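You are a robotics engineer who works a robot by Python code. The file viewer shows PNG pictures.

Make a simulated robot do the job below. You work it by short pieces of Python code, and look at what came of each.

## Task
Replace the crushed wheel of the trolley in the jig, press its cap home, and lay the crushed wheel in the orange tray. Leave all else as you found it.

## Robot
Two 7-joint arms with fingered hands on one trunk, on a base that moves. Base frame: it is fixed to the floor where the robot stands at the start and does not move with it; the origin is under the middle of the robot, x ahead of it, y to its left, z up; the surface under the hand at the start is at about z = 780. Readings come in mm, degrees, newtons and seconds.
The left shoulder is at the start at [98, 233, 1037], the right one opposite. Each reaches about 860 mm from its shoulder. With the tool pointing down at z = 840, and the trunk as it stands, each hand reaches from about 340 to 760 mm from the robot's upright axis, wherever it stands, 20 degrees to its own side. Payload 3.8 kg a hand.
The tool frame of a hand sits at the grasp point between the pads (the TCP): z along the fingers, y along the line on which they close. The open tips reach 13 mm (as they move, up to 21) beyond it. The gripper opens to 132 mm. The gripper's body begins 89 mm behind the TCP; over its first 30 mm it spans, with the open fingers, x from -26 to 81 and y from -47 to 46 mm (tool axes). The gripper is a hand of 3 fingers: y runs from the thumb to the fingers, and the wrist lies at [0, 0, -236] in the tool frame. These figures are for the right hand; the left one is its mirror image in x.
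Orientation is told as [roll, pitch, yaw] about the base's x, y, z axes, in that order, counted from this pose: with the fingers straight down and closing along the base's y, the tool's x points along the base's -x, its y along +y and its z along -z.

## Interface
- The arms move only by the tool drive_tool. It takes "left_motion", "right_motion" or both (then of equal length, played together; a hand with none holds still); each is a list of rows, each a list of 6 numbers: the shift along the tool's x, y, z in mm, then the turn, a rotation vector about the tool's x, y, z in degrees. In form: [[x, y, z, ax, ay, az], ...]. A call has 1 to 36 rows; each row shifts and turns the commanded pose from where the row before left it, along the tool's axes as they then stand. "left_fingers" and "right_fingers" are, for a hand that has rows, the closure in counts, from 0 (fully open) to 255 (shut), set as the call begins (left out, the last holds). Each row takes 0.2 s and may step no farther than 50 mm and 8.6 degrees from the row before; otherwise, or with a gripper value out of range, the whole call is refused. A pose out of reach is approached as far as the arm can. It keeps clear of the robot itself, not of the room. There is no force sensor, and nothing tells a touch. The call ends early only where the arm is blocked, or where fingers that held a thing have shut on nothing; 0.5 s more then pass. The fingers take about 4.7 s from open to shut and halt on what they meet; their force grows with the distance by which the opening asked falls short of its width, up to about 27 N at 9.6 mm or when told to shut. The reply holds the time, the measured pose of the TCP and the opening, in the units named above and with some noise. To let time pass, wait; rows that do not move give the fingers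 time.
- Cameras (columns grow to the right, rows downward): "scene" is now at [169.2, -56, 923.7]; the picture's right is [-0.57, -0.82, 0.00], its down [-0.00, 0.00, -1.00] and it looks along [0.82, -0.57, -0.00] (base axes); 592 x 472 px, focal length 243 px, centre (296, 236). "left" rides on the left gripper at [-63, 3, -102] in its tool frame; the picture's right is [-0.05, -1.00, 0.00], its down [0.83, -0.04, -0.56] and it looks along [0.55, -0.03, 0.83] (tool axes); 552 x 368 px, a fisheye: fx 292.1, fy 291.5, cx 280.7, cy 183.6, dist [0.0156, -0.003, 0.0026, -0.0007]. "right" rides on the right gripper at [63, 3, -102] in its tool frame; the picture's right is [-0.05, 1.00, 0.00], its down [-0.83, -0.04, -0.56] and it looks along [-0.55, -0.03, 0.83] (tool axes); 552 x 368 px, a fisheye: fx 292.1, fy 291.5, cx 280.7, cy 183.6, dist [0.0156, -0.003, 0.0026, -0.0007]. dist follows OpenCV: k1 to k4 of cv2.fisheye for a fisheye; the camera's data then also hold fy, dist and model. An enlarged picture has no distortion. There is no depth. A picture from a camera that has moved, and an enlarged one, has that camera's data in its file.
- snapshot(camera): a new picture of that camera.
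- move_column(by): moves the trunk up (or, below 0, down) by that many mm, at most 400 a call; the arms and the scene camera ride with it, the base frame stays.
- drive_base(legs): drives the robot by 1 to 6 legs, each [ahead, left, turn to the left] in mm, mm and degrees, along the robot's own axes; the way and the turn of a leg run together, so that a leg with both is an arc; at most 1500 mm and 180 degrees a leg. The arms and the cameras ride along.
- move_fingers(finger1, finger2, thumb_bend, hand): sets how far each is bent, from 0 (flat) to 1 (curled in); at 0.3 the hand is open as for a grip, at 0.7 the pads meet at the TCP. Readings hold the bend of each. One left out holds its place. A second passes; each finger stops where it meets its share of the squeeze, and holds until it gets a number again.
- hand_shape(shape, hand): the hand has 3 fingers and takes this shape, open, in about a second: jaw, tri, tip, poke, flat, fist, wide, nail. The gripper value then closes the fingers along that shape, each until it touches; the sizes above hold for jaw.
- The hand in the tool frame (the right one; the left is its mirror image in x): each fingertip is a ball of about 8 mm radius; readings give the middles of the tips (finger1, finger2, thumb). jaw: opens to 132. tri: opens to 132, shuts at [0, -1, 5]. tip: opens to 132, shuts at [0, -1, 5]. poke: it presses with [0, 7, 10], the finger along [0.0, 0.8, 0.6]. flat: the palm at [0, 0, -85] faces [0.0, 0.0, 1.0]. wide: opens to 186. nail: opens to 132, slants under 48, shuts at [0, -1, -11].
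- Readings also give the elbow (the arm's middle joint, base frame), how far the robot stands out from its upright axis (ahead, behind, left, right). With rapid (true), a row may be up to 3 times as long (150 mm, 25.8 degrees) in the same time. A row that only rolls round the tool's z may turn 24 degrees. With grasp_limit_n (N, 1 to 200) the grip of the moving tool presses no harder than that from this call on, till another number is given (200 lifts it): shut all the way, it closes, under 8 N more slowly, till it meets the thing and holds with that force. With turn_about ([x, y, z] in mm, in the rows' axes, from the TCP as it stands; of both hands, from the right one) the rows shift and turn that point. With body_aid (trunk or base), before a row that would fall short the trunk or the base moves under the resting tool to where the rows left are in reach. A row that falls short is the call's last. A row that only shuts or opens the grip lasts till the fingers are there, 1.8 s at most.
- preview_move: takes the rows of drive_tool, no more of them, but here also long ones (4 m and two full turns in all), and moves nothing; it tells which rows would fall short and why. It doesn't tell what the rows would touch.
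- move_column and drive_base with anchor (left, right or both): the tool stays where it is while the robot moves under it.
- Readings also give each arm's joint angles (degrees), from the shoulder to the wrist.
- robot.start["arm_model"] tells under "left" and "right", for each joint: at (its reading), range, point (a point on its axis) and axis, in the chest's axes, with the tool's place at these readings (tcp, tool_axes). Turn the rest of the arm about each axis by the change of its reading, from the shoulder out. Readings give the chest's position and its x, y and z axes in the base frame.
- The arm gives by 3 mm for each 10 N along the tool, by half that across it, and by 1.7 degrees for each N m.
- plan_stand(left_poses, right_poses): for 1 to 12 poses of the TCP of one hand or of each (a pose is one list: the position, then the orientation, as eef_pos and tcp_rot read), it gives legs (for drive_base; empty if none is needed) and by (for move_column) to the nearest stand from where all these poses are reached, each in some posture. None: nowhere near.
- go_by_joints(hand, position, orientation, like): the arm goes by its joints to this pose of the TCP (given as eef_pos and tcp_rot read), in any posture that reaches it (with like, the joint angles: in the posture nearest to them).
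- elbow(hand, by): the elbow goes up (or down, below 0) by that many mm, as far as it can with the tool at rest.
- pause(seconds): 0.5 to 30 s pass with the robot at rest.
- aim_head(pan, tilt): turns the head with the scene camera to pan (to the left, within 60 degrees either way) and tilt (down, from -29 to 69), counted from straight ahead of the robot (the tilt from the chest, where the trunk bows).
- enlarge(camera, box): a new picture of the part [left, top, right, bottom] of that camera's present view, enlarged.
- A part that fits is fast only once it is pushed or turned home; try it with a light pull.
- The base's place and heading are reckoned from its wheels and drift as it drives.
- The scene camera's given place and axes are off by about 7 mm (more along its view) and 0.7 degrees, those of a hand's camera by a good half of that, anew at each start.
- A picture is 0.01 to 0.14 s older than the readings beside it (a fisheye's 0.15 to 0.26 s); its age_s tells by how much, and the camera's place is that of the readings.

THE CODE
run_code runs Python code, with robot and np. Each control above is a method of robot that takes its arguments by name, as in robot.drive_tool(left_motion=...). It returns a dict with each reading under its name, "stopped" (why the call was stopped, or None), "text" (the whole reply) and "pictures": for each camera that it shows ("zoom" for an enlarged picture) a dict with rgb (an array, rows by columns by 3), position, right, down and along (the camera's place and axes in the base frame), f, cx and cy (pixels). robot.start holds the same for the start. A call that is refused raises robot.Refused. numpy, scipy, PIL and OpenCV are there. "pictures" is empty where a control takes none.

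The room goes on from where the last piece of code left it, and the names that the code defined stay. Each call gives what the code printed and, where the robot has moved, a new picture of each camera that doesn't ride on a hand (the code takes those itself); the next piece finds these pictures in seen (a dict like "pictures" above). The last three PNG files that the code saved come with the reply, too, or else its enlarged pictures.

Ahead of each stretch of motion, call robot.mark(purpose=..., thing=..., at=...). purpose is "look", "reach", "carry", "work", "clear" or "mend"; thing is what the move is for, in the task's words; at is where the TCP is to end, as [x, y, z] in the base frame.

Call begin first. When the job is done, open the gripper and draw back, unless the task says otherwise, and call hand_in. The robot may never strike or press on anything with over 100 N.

Request:
begin()

```text
The code runs in /workdir/runs/start0.
t: 0.0
left_eef_pos: [439.0, 3.9, 966.3]
left_tcp_rot: [0.0, 0.1, 0.0]
left_grip_width: 132.1
left_shape: jaw
left_bend: [0.3, 0.3, 0.3]
left_fingertips: [[-11.9, 74.1, 5.1], [11.5, 74.4, 4.4], [0.1, -74.9, 4.2]]
left_joint angles: [136.3, 46.4, -71.0, 100.2, -68.6, 98.3, -3.4]
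left_elbow: [392.7, 297.9, 1147.1]
right_eef_pos: [321.9, -298.6, 1005.1]
right_tcp_rot: [0.0, 0.0, 0.1]
right_grip_width: 131.8
right_shape: jaw
right_bend: [0.3, 0.3, 0.3]
right_fingertips: [[11.8, 74.5, 4.9], [-11.7, 73.6, 5.0], [0.4, -75.7, 4.6]]
right_joint angles: [54.4, 122.4, 11.0, 126.3, -45.9, 97.5, 141.3]
right_elbow: [124.1, -515.1, 1183.7]
trunk travel left (down, up): [-325.0, 156.0]
robot x, y, heading: [-1.5, -5.0, -0.2]
stands out: [527.0, 283.0, 352.0, 591.0]
chest position: [50.9, -0.5, 1025.1]
chest axes: [[0.858, 0.0, -0.5136], [0.0, 1.0, 0.0], [0.5136, 0.0, 0.858]]
head pan, tilt: [-34.7, 0.2]
at 0 s; pictures: scene
```

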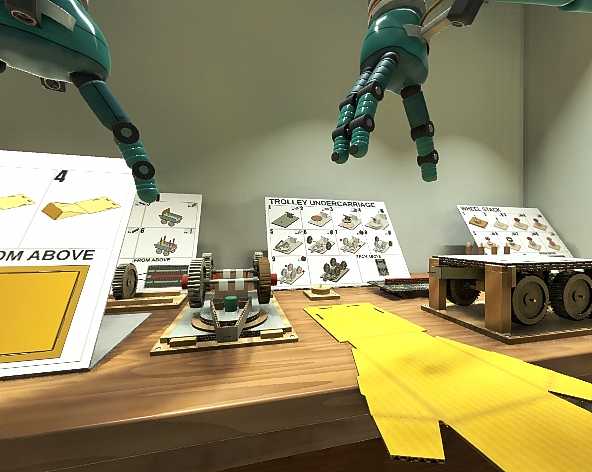

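```python
from PIL import Image
import json
print({k:v for k,v in robot.start.items() if k not in('pictures','text')})
def save(p,name,s=1):
    im=Image.fromarray(np.asarray(p['rgb']).astype(np.uint8))
    if s!=1: im=im.resize((int(im.width*s),int(im.height*s)),Image.LANCZOS)
    im.save(name)
L=robot.snapshot(camera='left'); R=robot.snapshot(camera='right')
save(L['pictures']['left'],'l.png',2);save(R['pictures']['right'],'r.png',2)
print({k:v for k,v in L['pictures']['left'].items() if k!='rgb'})
print(L['text'])
```

```text
{'stopped': None, 't': 0.0, 'left_eef_pos': [439.0, 3.9, 966.3], 'left_tcp_rot': [0.0, 0.1, 0.0], 'left_grip_width': 132.1, 'left_shape': 'jaw', 'left_bend': [0.3, 0.3, 0.3], 'left_fingertips': [[-11.9, 74.1, 5.1], [11.5, 74.4, 4.4], [0.1, -74.9, 4.2]], 'left_joint angles': [136.3, 46.4, -71.0, 100.2, -68.6, 98.3, -3.4], 'left_elbow': [392.7, 297.9, 1147.1], 'right_eef_pos': [321.9, -298.6, 1005.1], 'right_tcp_rot': [0.0, 0.0, 0.1], 'right_grip_width': 131.8, 'right_shape': 'jaw', 'right_bend': [0.3, 0.3, 0.3], 'right_fingertips': [[11.8, 74.5, 4.9], [-11.7, 73.6, 5.0], [0.4, -75.7, 4.6]], 'right_joint angles': [54.4, 122.4, 11.0, 126.3, -45.9, 97.5, 141.3], 'right_elbow': [124.1, -515.1, 1183.7], 'trunk travel left (down, up)': [-325.0, 156.0], 'robot x, y, heading': [-1.5, -5.0, -0.2], 'stands out': [527.0, 283.0, 352.0, 591.0], 'chest position': [50.9, -0.5, 1025.1], 'chest axes': [[0.858, 0.0, -0.5136], [0.0, 1.0, 0.0], [0.5136, 0.0, 0.858]], 'head pan, tilt': [-34.7, 0.2], 'arm_model': {'left': {'at': [136.25, 46.44, -70.98, 100.16, -68.55, 98.3, -3.37], 'range': [[-66.0, 170.0], [-23.0, 147.0], [-147.0, 147.0], [2.0, 144.0], [-164.0, 164.0], [-115.0, 115.0], [-172.0, 172.0]], 'point': [[20.0, 173.9, 0.0], [34.1, 232.5, 33.6], [92.5, 259.7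, 105.8], [231.1, 294.8, 282.8], [246.9, 203.9, 320.7], [242.1, 4.0, 351.9], [270.3, 4.0, 304.7]], 'axis': [[0.0, -0.9553, -0.2955], [-0.7224, -0.2044, 0.6606], [-0.6034, -0.2805, -0.7465], [0.793, -0.1124, -0.5987], [0.0237, 0.9878, -0.1541], [0.8565, 0.0594, 0.5127], [-0.5136, 0.0001, 0.858]], 'slides': [False, False, False, False, False, False, False], 'tcp': [363.4, 4.0, 149.1], 'tool_axes': [[-0.858, -0.0005, -0.5136], [-0.0004, 1.0, -0.0003], [0.5136, -0.0001, -0.858]]}, 'right': {'at': [54.41, 122.36, 11.03, 126.34, -45.91, 97.46, 141.3], 'range': [[-66.0, 170.0], [-23.0, 147.0], [-147.0, 147.0], [2.0, 144.0], [-164.0, 164.0], [-115.0, 115.0], [-172.0, 172.0]], 'point': [[20.0, -173.9, 0.0], [36.6, -240.4, 8.1], [16.0, -325.2, 49.8], [-19.6, -513.8, 172.2], [27.1, -455.5, 238.3], [121.2, -298.9, 325.2], [149.5, -298.9, 278.0]], 'axis': [[0.0, -0.9553, 0.2955], [-0.5819, -0.2403, -0.7769], [-0.2128, -0.8771, 0.4307], [-0.8817, 0.3623, 0.3021], [0.4652, 0.7738, 0.4298], [-0.6696, 0.6252, -0.4009], [0.5137, 0.0, -0.858]], 'slides': [False, False, False, False, False, False, False], 'tcp': [242.6, -298.9, 122.4], 'tool_axes': [[-0.858, 0.0, -0.5137], [0.0, 1.0, 0.0], [0.5137, 0.0, -0.858]]}}}
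{'position': array([ 501.4,    8.2, 1068.2]), 'right': array([ 5.190e-02, -9.986e-01,  5.000e-04]), 'down': array([-0.83  , -0.0428,  0.5562]), 'along': array([-0.5554, -0.0292, -0.831 ]), 'f': 292.1, 'cx': 280.7, 'cy': 183.6, 'fy': 291.5, 'dist': array([ 0.0156, -0.003 ,  0.0026, -0.0007]), 'model': 'fisheye', 'age_s': 0.236}
taken
at 0 s; pictures: l.png, r.png
```

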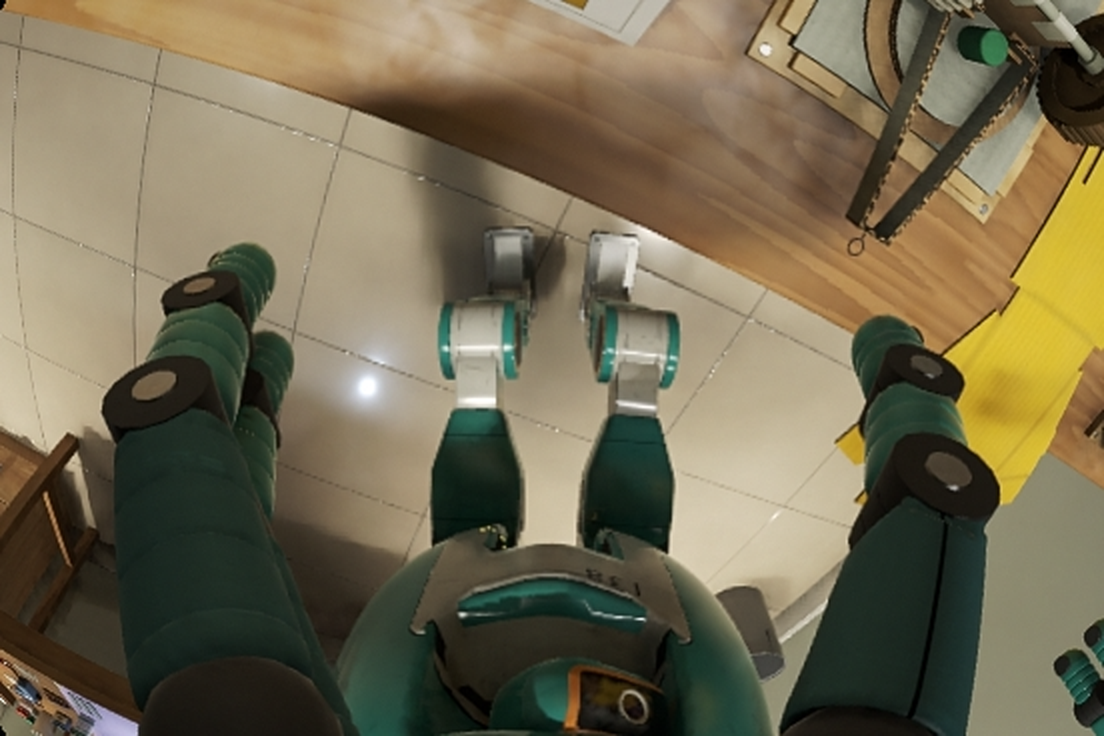

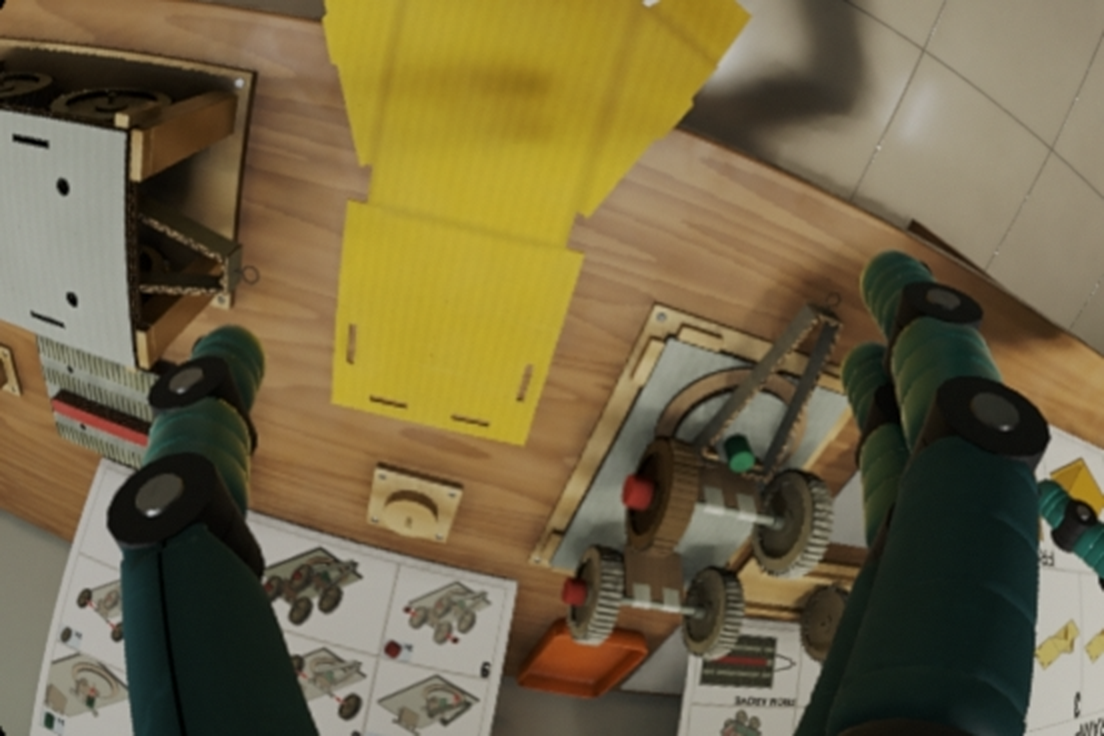

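```python
def zoom(cam,box,name=None,rot=False):
    r=robot.enlarge(camera=cam,box=box); p=r['pictures']['zoom']
    if name:
        im=Image.fromarray(np.asarray(p['rgb']).astype(np.uint8))
        if rot: im=im.rotate(180)
        im.save(name)
    return p
z1=zoom('scene',[140,230,320,370],'a.png')
z2=zoom('scene',[255,185,415,305],'b.png')
z3=zoom('right',[250,135,450,365],'c.png',True)
for z in (z1,z2,z3): print({k:(v if k!='rgb' else v.shape) for k,v in z.items()})
```

```text
{'position': array([169.2, -56. , 923.7]), 'right': array([-0.5699, -0.8217,  0.    ]), 'down': array([-0.0028,  0.0019, -1.    ]), 'along': array([ 0.8217, -0.5699, -0.0034]), 'f': 798.3, 'cx': 513.1, 'cy': 25.5, 'age_s': 0.095, 'rgb': (472, 592, 3)}
{'position': array([169.2, -56. , 923.7]), 'right': array([-0.5699, -0.8217,  0.    ]), 'down': array([-0.0028,  0.0019, -1.    ]), 'along': array([ 0.8217, -0.5699, -0.0034]), 'f': 898.1, 'cx': 151.7, 'cy': 202.7, 'age_s': 0.095, 'rgb': (472, 592, 3)}
{'position': array([ 259.7, -294.4, 1107.4]), 'right': array([ 5.100e-02,  9.987e-01, -6.000e-04]), 'down': array([ 0.8303, -0.0421,  0.5557]), 'along': array([ 0.555 , -0.0288, -0.8314]), 'f': 547.7, 'cx': 99.8, 'cy': 103.3, 'age_s': 0.189, 'rgb': (552, 552, 3)}
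at 0 s; pictures: a.png, b.png, c.png
```

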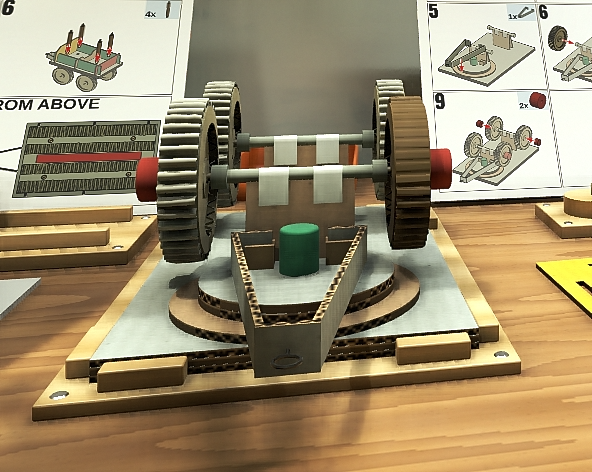

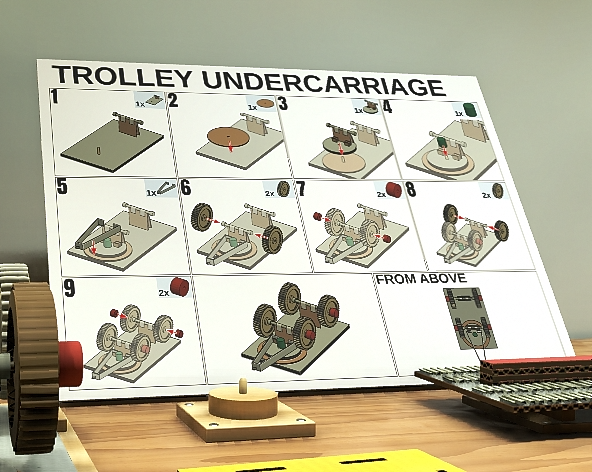

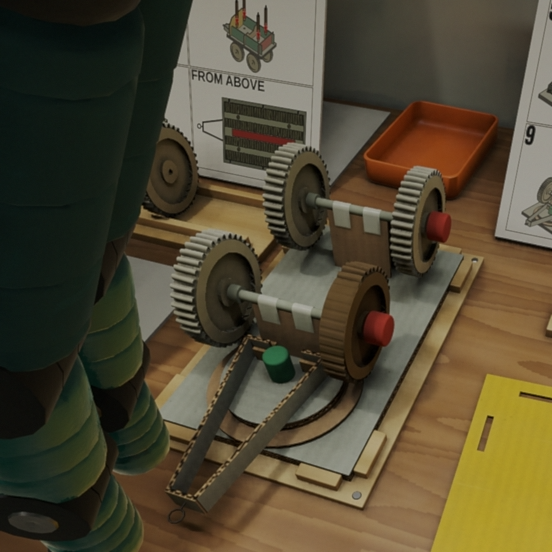

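```python
z1=zoom('scene',[90,240,200,325],'a.png')
z2=zoom('scene',[225,240,305,315],'b.png')
z3=zoom('right',[290,200,370,280],'c.png',True)
```

```text
at 0 s; pictures: a.png, b.png, c.png
```

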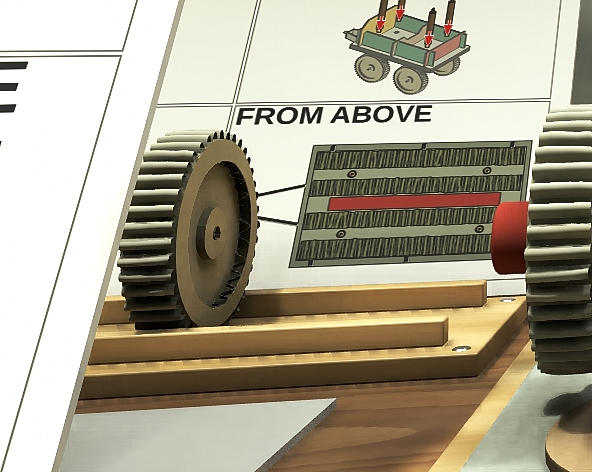

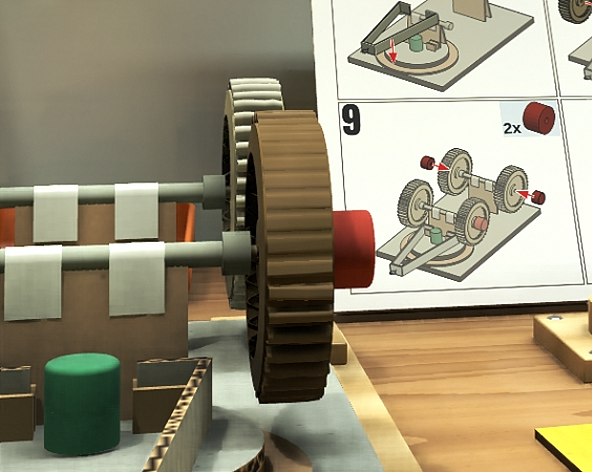

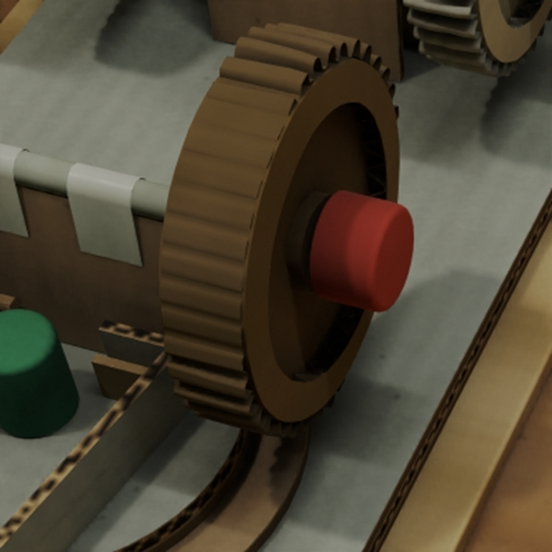

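```python
z1=zoom('scene',[400,195,592,350],'a.png')
z2=zoom('right',[360,260,470,368],'b.png',True)
z3=zoom('right',[0,0,260,260],'c.png',True)
```

```text
at 0 s; pictures: a.png, b.png, c.png
```

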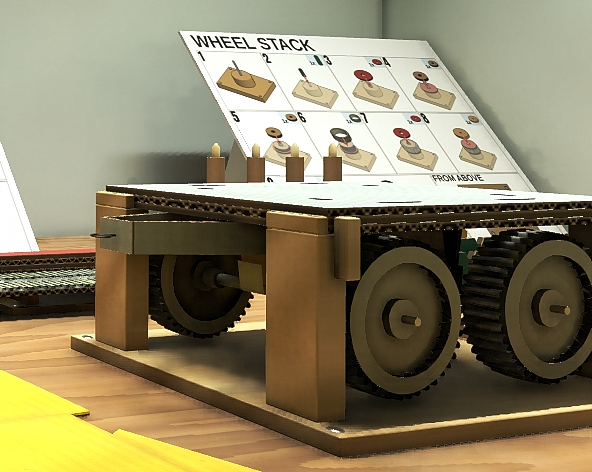

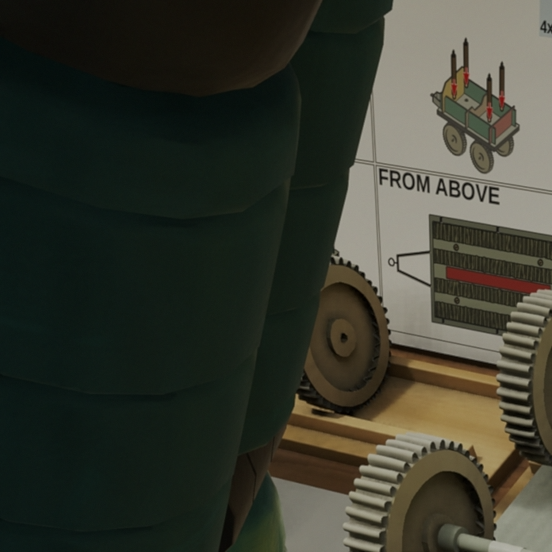

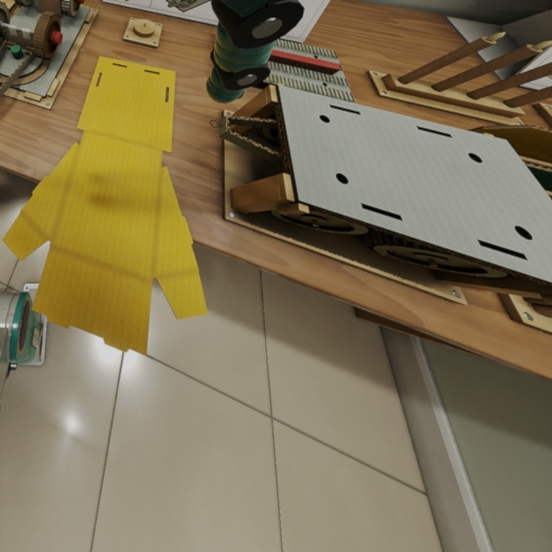

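```python
import cv2
from scipy.spatial.transform import Rotation as Rot
def ray(p,u,v):
    if p.get('model')=='fisheye':
        K=np.array([[p['f'],0,p['cx']],[0,p['fy'],p['cy']],[0,0,1.]])
        x,y=cv2.fisheye.undistortPoints(np.array([[[u,v]]],float),K,np.array(p['dist']))[0,0]
    else:
        x=(u-p['cx'])/p['f'];y=(v-p['cy'])/p.get('fy',p['f'])
    d=np.array(p['right'])*x+np.array(p['down'])*y+np.array(p['along'])
    return np.array(p['position'],float),d/np.linalg.norm(d)
def proj(p,X):
    X=np.atleast_2d(np.array(X,float))-p['position']
    c=np.stack([X@p['right'],X@p['down'],X@p['along']],1)
    if p.get('model')=='fisheye':
        r=np.hypot(c[:,0],c[:,1])+1e-9;th=np.arctan2(r,c[:,2]);k=p['dist']
        td=th*(1+k[0]*th**2+k[1]*th**4+k[2]*th**6+k[3]*th**8)
        return np.stack([p['f']*td*c[:,0]/r+p['cx'],p['fy']*td*c[:,1]/r+p['cy']],1)
    return np.stack([p['f']*c[:,0]/c[:,2]+p['cx'],p.get('fy',p['f'])*c[:,1]/c[:,2]+p['cy']],1)
def tri(*obs):
    A=np.zeros((3,3));b=np.zeros(3);rs=[ray(*o) for o in obs]
    for o,d in rs:
        M=np.eye(3)-np.outer(d,d);A+=M;b+=M@o
    X=np.linalg.solve(A,b)
    return X.round(1),[round(float(np.linalg.norm(np.cross(X-o,d))),1) for o,d in rs]
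def onz(p,u,v,z):
    o,d=ray(p,u,v);return (o+d*(z-o[2])/d[2]).round(1)
S0=robot.start['pictures']['scene'];R0=R['pictures']['right'];L0=L['pictures']['left']
sA=zoom('scene',[140,230,320,370]); rA=zoom('right',[250,135,450,365])
sB=zoom('scene',[225,240,305,315]); rB=zoom('right',[290,200,370,280])
sC=zoom('scene',[90,240,200,325]); rC=zoom('right',[360,260,470,368])
sD=zoom('scene',[255,185,415,305])
def un(p,u,v): return (p,p['rgb'].shape[1]-1-u,p['rgb'].shape[0]-1-v)
print('cap end',tri((sB,373,248),un(rB,394,257)))
print('green top',tri((sA,299,228),un(rA,275,355),(L0,993/2,47/2)))
print('screw FR',tri((sA,501,354),un(rA,357,495),(L0,984/2,210/2)))
print('screw FL',tri((sA,59,395),(L0,766/2,49/2)))
print('spare hole',tri((sC,217,233),un(rC,344,338)))
print('peg top',tri((sD,243,380),(R0,409/2,523/2)))
print('rear cap',tri((R0,567/2,592/2),(sA,440,150)))
for n,uv in dict(tr1=(365,155),tr2=(420,101),tr3=(498,117),tr4=(455,180)).items(): print(n,onz(*un(rA,*uv),805))
print('screw RR',onz(*un(rA,474,261),787))
print('table edge',onz(L0,100/2,30/2,780),onz(L0,850/2,340/2,780),onz(R0,700/2,135/2,780))
```

```text
cap end (array([ 528.9, -266.3,  848. ]), [0.1, 0.1])
green top (array([ 527.7, -186. ,  829.4]), [1.5, 0.9, 1.0])
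screw FR (array([ 439. , -240.2,  788.9]), [2.7, 1.3, 1.9])
screw FL (array([499.2, -86.5, 789.7]), [1.2, 1.2])
spare hole (array([765.4, -60.4, 828.6]), [0.3, 0.3])
peg top (array([ 606. , -432.6,  807.3]), [2.4, 2.4])
rear cap (array([ 636.9, -314.2,  843.8]), [7.4, 7.4])
tr1 [ 829.3 -234.5  805. ]
tr2 [ 942.8 -293.5  805. ]
tr3 [ 901.3 -379.5  805. ]
tr4 [ 778.6 -324.8  805. ]
screw RR [ 676.9 -336.7  787. ]
table edge [522.  266.8 780. ] [ 338.5 -180.7  780. ] [ 324.8 -219.8  780. ]
at 0 s; pictures: 017_zoom.png, 018_zoom.png, 019_zoom.png
```

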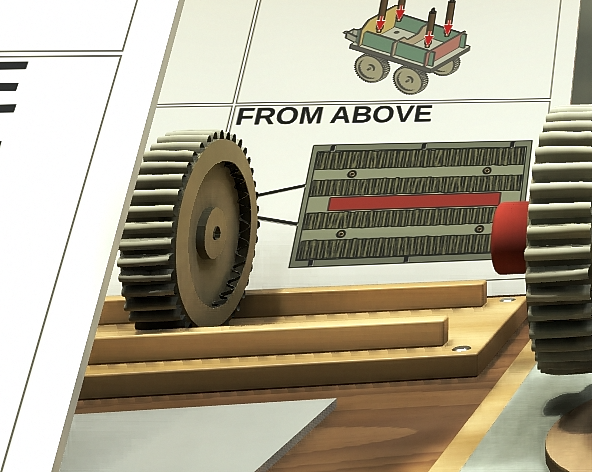

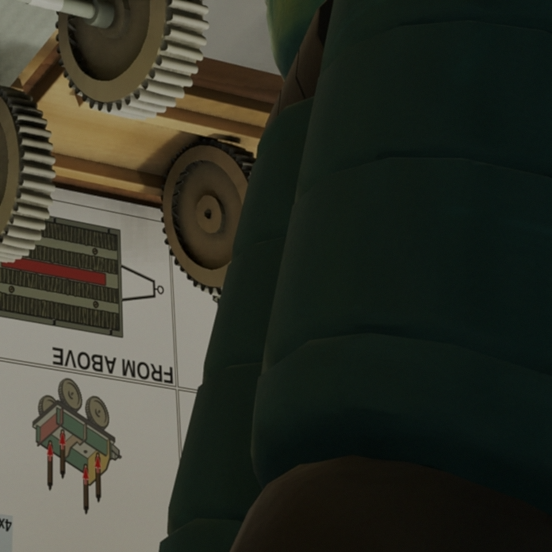

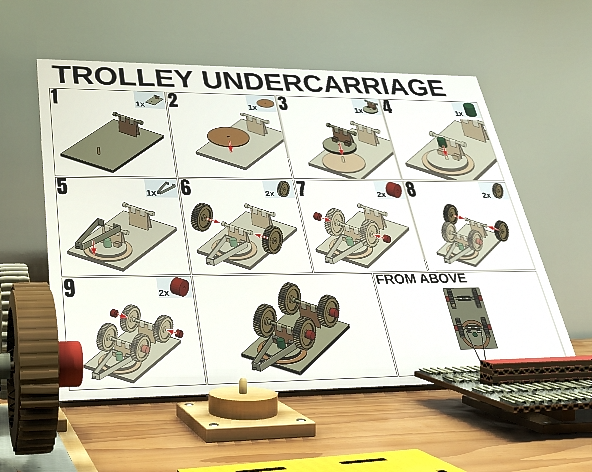

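```python
robot.mark(purpose='look',thing='spare wheel and the signs round it',at=[439,4,966])
r=robot.aim_head(pan=-5,tilt=5)
print(r['text'])
S1=r['pictures']['scene'];save(S1,'a.png',2)
print({k:v for k,v in S1.items() if k!='rgb'})
```

```text
t: 1.4
left_eef_pos: [439.0, 3.9, 966.3]
left_tcp_rot: [0.0, 0.1, 0.0]
left_grip_width: 132.1
left_shape: jaw
left_bend: [0.3, 0.3, 0.3]
left_fingertips: [[-11.9, 74.1, 5.1], [11.5, 74.4, 4.4], [0.1, -74.9, 4.2]]
left_joint angles: [136.3, 46.4, -71.0, 100.2, -68.6, 98.3, -3.4]
left_elbow: [392.7, 297.9, 1147.1]
right_eef_pos: [321.9, -298.6, 1005.1]
right_tcp_rot: [0.0, 0.0, 0.1]
right_grip_width: 131.8
right_shape: jaw
right_bend: [0.3, 0.3, 0.3]
right_fingertips: [[11.8, 74.5, 4.9], [-11.7, 73.6, 5.0], [0.4, -75.7, 4.6]]
right_joint angles: [54.4, 122.4, 11.0, 126.3, -45.9, 97.5, 141.3]
right_elbow: [124.1, -515.1, 1183.7]
trunk travel left (down, up): [-325.0, 156.0]
robot x, y, heading: [-1.5, -5.0, -0.2]
stands out: [527.0, 283.0, 352.0, 591.0]
chest position: [50.9, -0.5, 1025.1]
chest axes: [[0.858, 0.0, -0.5136], [0.0, 1.0, 0.0], [0.5136, 0.0, 0.858]]
head pan, tilt: [-5.0, 5.0]
Traceback (most recent call last):
  File "code6", line 5, in <module>
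    S1=r['pictures']['scene'];save(S1,'a.png',2)
       ~~~~~~~~~~~~~^^^^^^^^^
KeyError: 'scene'
at 1 s; pictures: scene
```

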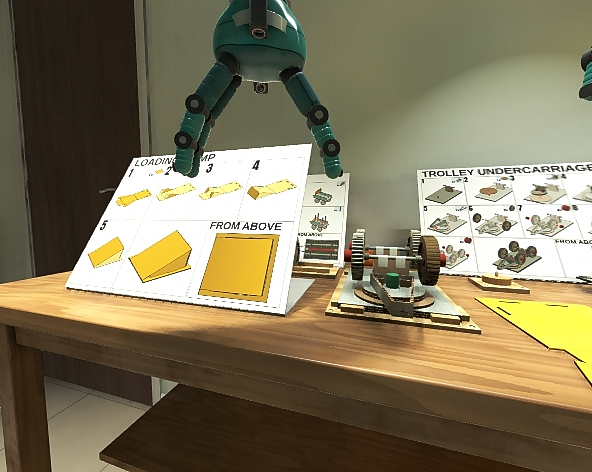

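```python
S1=seen['scene'];print({k:v for k,v in S1.items() if k!='rgb'})
TH=np.radians(-22.0)
U=np.array([np.cos(TH),np.sin(TH),0]);V=np.array([-np.sin(TH),np.cos(TH),0]);Z=np.array([0,0,1.])
def T(X): X=np.array(X,float);return np.array([X@U,X@V,X[2]]).round(1)
def B(u,v,z): return u*U+v*V+z*Z
save(S1,'a.png',2);save(S0,'b.png',2)
sE=zoom('scene',[270,160,470,340],'c.png')
```

```text
{'position': array([188.1,  -8.7, 915.5]), 'right': array([-0.0869, -0.9962,  0.    ]), 'down': array([-0.0862,  0.0075, -0.9963]), 'along': array([ 0.9925, -0.0866, -0.0865]), 'f': 242.7, 'cx': 296.0, 'cy': 236.0, 'age_s': 0.077}
at 1 s; pictures: a.png, b.png, c.png
```

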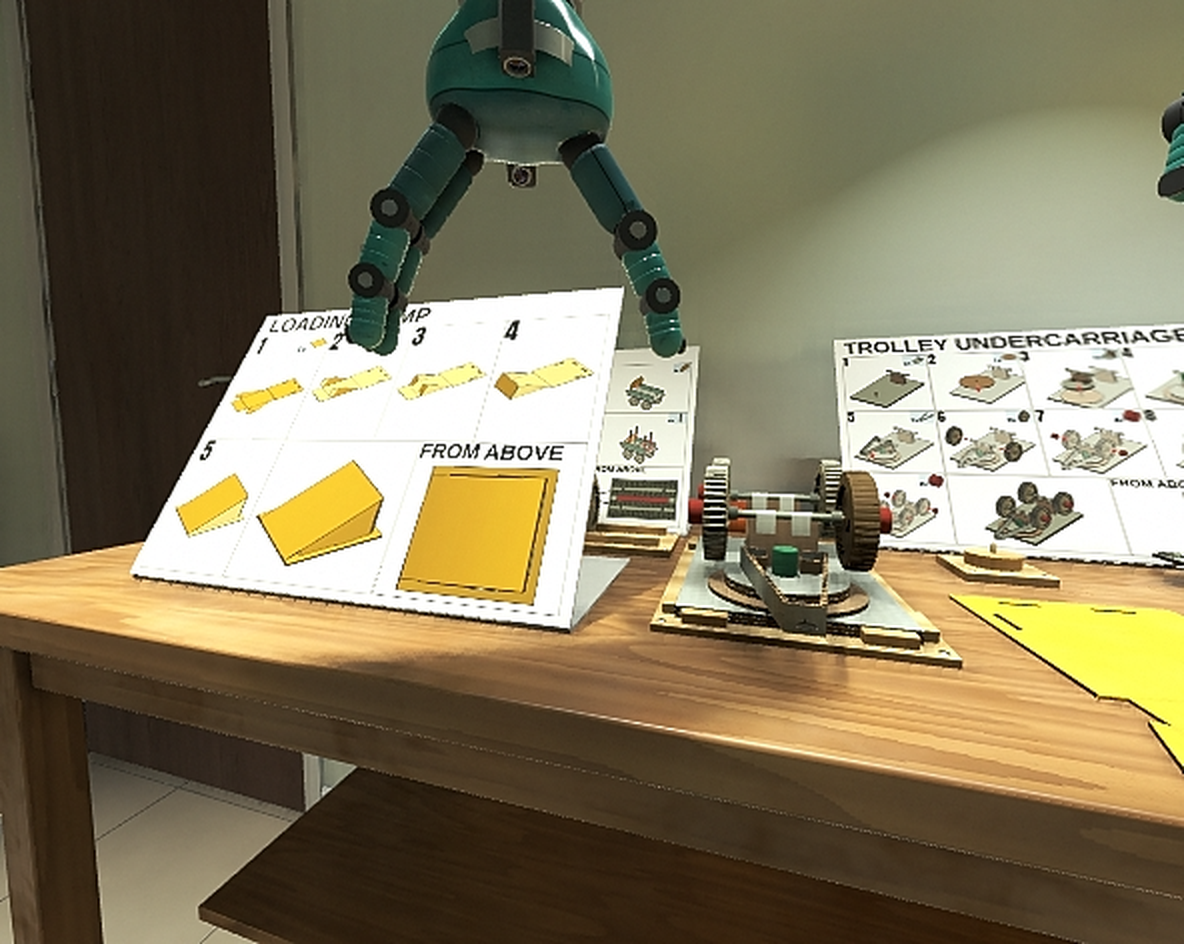

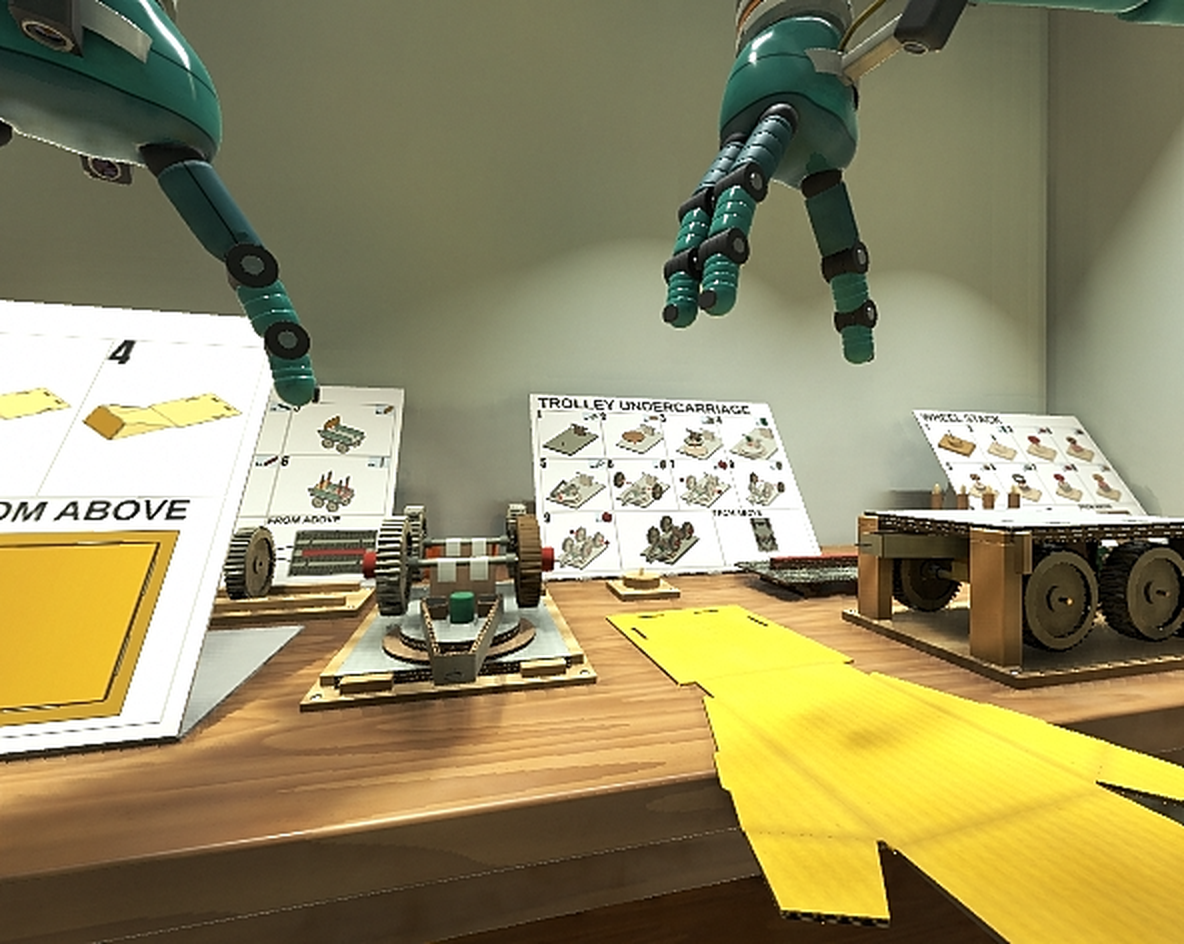

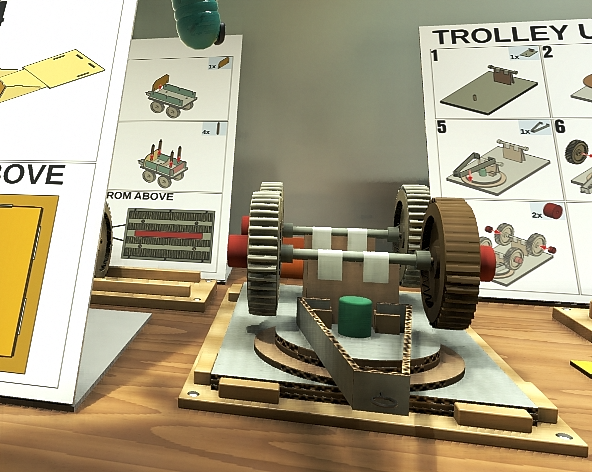

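```python
def tt(n,*o):
    X,e=tri(*o);print(n,T(X),e);return X
def tz(n,p,u,v,z): print(n,T(onz(p,u,v,z)))
tt('ramp sign BR',(S0,180/2,738/2),(S1,570/2,629/2),(L0,632/2,44/2))
tz('ramp BL',S1,133/2,577/2,782)
tt('ramp foot rear R',(S0,303/2,627/2),(S1,630/2,560/2))
def onv(p,u,v,vv):
    o,d=ray(p,u,v);return o+d*(vv-o@V)/(d@V)
def onu(p,u,v,uu):
    o,d=ray(p,u,v);return o+d*(uu-o@U)/(d@U)
X,_=tri((S0,180/2,738/2),(S1,570/2,629/2),(L0,632/2,44/2))
print('ramp TR',T(onv(S1,623/2,288/2,X@V)))
tt('mid sign TR',(S0,404/2,389/2),(S1,700/2,347/2))
tt('mid sign FROM line R',(sA,179,88),(sE,221,194),un(rA,323,72))
tt('under TL',(S0,529/2,394/2),(S1,834/2,339/2))
tz('under BL',*un(rA,495,237),782)
tz('under BR',R0,103/2,460/2,782)
X=onz(*un(rA,495,237),782);print('under TL',T(onv(S1,834/2,339/2,X@V)))
tz('mid foot rear R',*un(rA,392,111),782)
tt('rack screw FR',(sC,461,349),(sE,196,300))
tz('rack screw FR',sC,461,349,787);tz('rack screw RR',sC,506,300,787)
zY=zoom('right',[0,0,260,260])
for uv in [(3,240),(18,260),(33,310),(147,353),(172,316),(207,314),(100,56),(176,72)]: tz('yellow',*un(zY,*uv),782)
for uv in [(226,220),(224,112)]: tz('other jig',*un(zY,*uv),787)
tt('other trolley top',(S0,1010/2,524/2),(R0,128/2,128/2))
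tt('second cam',(S0,24,17),(S1,259,32))
print(tri((S0,24,17),(S1,259,32)))
print('foot',onz(L0,510/2,229/2,20),'knee',[onz(L0,480/2,300/2,z) for z in (300,400,500)],'pelvis',[onz(L0,550/2,542/2,z) for z in (700,780,850)])
print(T([439,3.9,966]),T([322,-298.6,1005]))
```

```text
ramp sign BR [466.  163.2 786.8] [0.8, 2.3, 1.5]
ramp BL [468.6 588.5 782. ]
ramp foot rear R [663.4 169.7 781.2] [0.8, 0.8]
ramp TR [ 598.9  163.2 1037.8]
mid sign TR [ 956.8  126.5 1044.9] [1.8, 1.8]
mid sign FROM line R [879.8 138.5 865.8] [5.4, 5.4, 1.2]
under TL [ 958.3  -61.7 1045.6] [0.3, 0.3]
under BL [800.9 -64.9 782. ]
under BR [ 808.3 -495.   782. ]
under TL [ 978.2  -64.9 1048.6]
mid foot rear R [997.4 123.6 782. ]
rack screw FR [721.6 143.5 781.4] [1.0, 1.0]
rack screw FR [704.2 139.2 787. ]
rack screw RR [780.9 140.  787. ]
yellow [309.3 -84.7 782. ]
yellow [ 298.2 -111.3  782. ]
yellow [ 266.5 -146.8  782. ]
yellow [ 276.  -266.6  782. ]
yellow [ 310.2 -287.   782. ]
yellow [ 323.8 -321.7  782. ]
yellow [ 631.4 -110.5  782. ]
yellow [ 640.  -256.6  782. ]
other jig [ 419.  -339.3  787. ]
other jig [ 577.6 -338.4  787. ]
other trolley top [ 436.  -344.8  887.7] [4.5, 4.5]
second cam [ 389.6  161.9 1078.6] [0.3, 0.3]
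(array([ 421.9,    4.2, 1078.6]), [0.3, 0.3])
foot [111.5  85.1  20. ] knee [array([101.8, 108. , 300. ]), array([153.8,  95. , 400. ]), array([205.8,  82. , 500. ])] pelvis [array([ 47.5,  -4.3, 700. ]), array([146.1,  -1.6, 780. ]), array([2.324e+02, 8.000e-01, 8.500e+02])]
[405.6 168.1 966. ] [ 410.4 -156.2 1005. ]
at 1 s; pictures: 023_zoom.png
```

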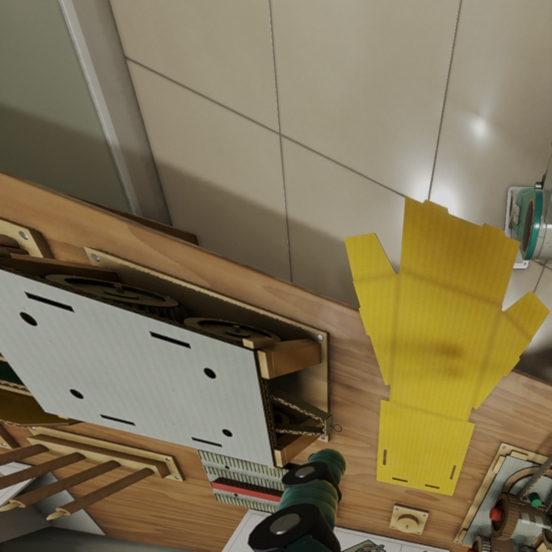

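```python
def show(r):
    global last
    last=r
    print('stopped',r['stopped'],'t',r['t'])
    for h in('left','right'):
        print(h,'T',T(r[h+'_eef_pos']),'rot',r[h+'_tcp_rot'],'w',r[h+'_grip_width'],'elbowT',T(r[h+'_elbow']),'q',r[h+'_joint angles'],'tips',r[h+'_fingertips'])
    print('base',r['robot x, y, heading'],'chest',r['chest position'],r['chest axes'][0],'head',r['head pan, tilt'],'trunk',r['trunk travel left (down, up)'],'out',r['stands out'])
robot.mark(purpose='reach',thing='trolley in the jig (working height above the signs)',at=[439,4,1066])
r=robot.move_column(by=100);show(r)
L1=robot.snapshot(camera='left')['pictures']['left'];R1=robot.snapshot(camera='right')['pictures']['right']
save(L1,'l.png',2);save(R1,'r.png',2)
```

```text
stopped None t 3.1
left T [ 406.7  167.6 1064.8] rot [0.0, 0.2, 0.0] w 132.1 elbowT [ 245.6  407.6 1216.5] q [117.3, 39.9, -61.2, 94.4, -76.2, 104.8, -6.5] tips [[-11.9, 74.1, 5.1], [11.5, 74.4, 4.4], [0.1, -74.9, 4.2]]
right T [ 410.9 -156.4 1104. ] rot [-0.1, 0.1, 0.1] w 131.8 elbowT [ 230.5 -392.3 1372.9] q [32.9, 139.9, 5.9, 122.2, -38.6, 80.4, 124.2] tips [[11.8, 74.5, 4.9], [-11.7, 73.6, 5.0], [0.4, -75.7, 4.6]]
base [-1.4, -5.0, -0.2] chest [23.6, 0.4, 1129.5] [0.9406, 0.0001, -0.3396] head [-5.0, 5.0] trunk [-425.0, 56.0] out [527.0, 280.0, 348.0, 529.0]
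at 3 s; pictures: scene, l.png, r.png
```

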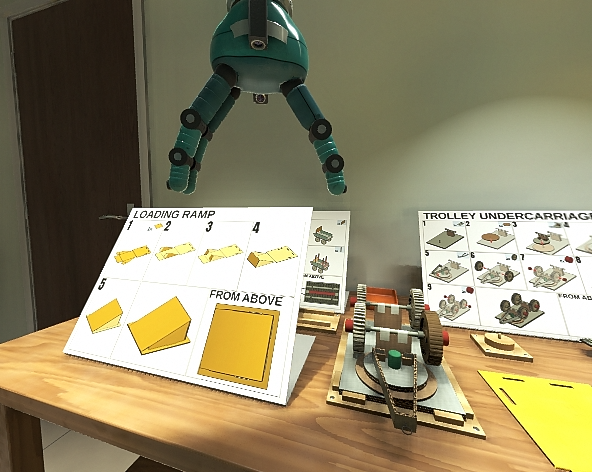

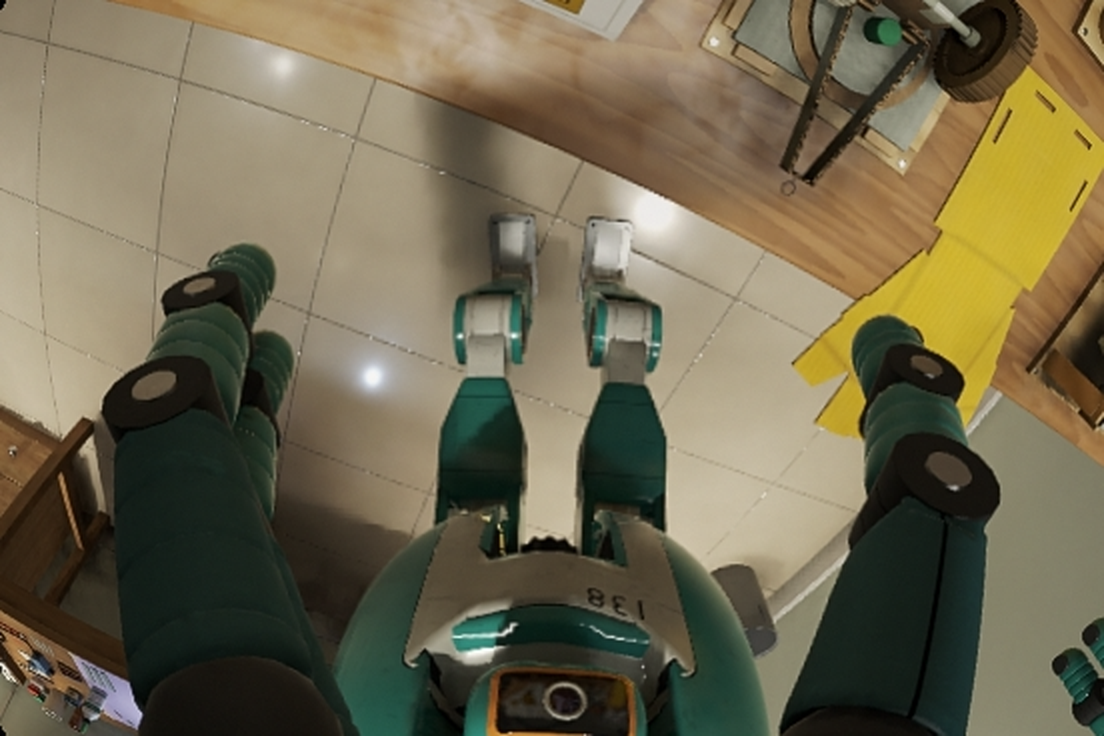

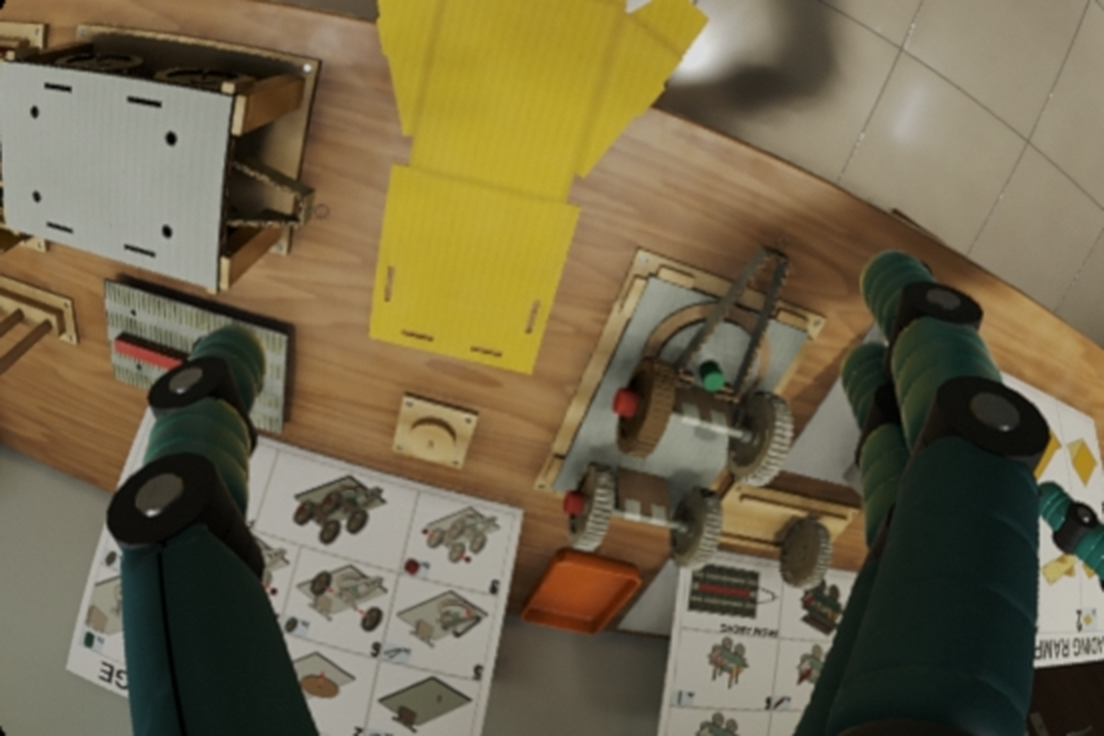

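```python
S2=seen['scene'];print({k:v for k,v in S2.items() if k!='rgb'})
sF=zoom('scene',[335,275,460,375]);save(sF,'a.png',2)
rF=zoom('right',[300,165,405,255]);save(rF,'b.png',2)
rG=zoom('right',[255,215,435,325]);save(rG,'c.png',2)
lF=zoom('left',[420,0,530,70])
```

```text
{'position': array([ 203. ,   -8.8, 1030.9]), 'right': array([-8.670e-02, -9.962e-01, -1.000e-04]), 'down': array([-0.0868,  0.0076, -0.9962]), 'along': array([ 0.9924, -0.0864, -0.0871]), 'f': 242.7, 'cx': 296.0, 'cy': 236.0, 'age_s': 0.098}
at 3 s; pictures: a.png, b.png, c.png
```

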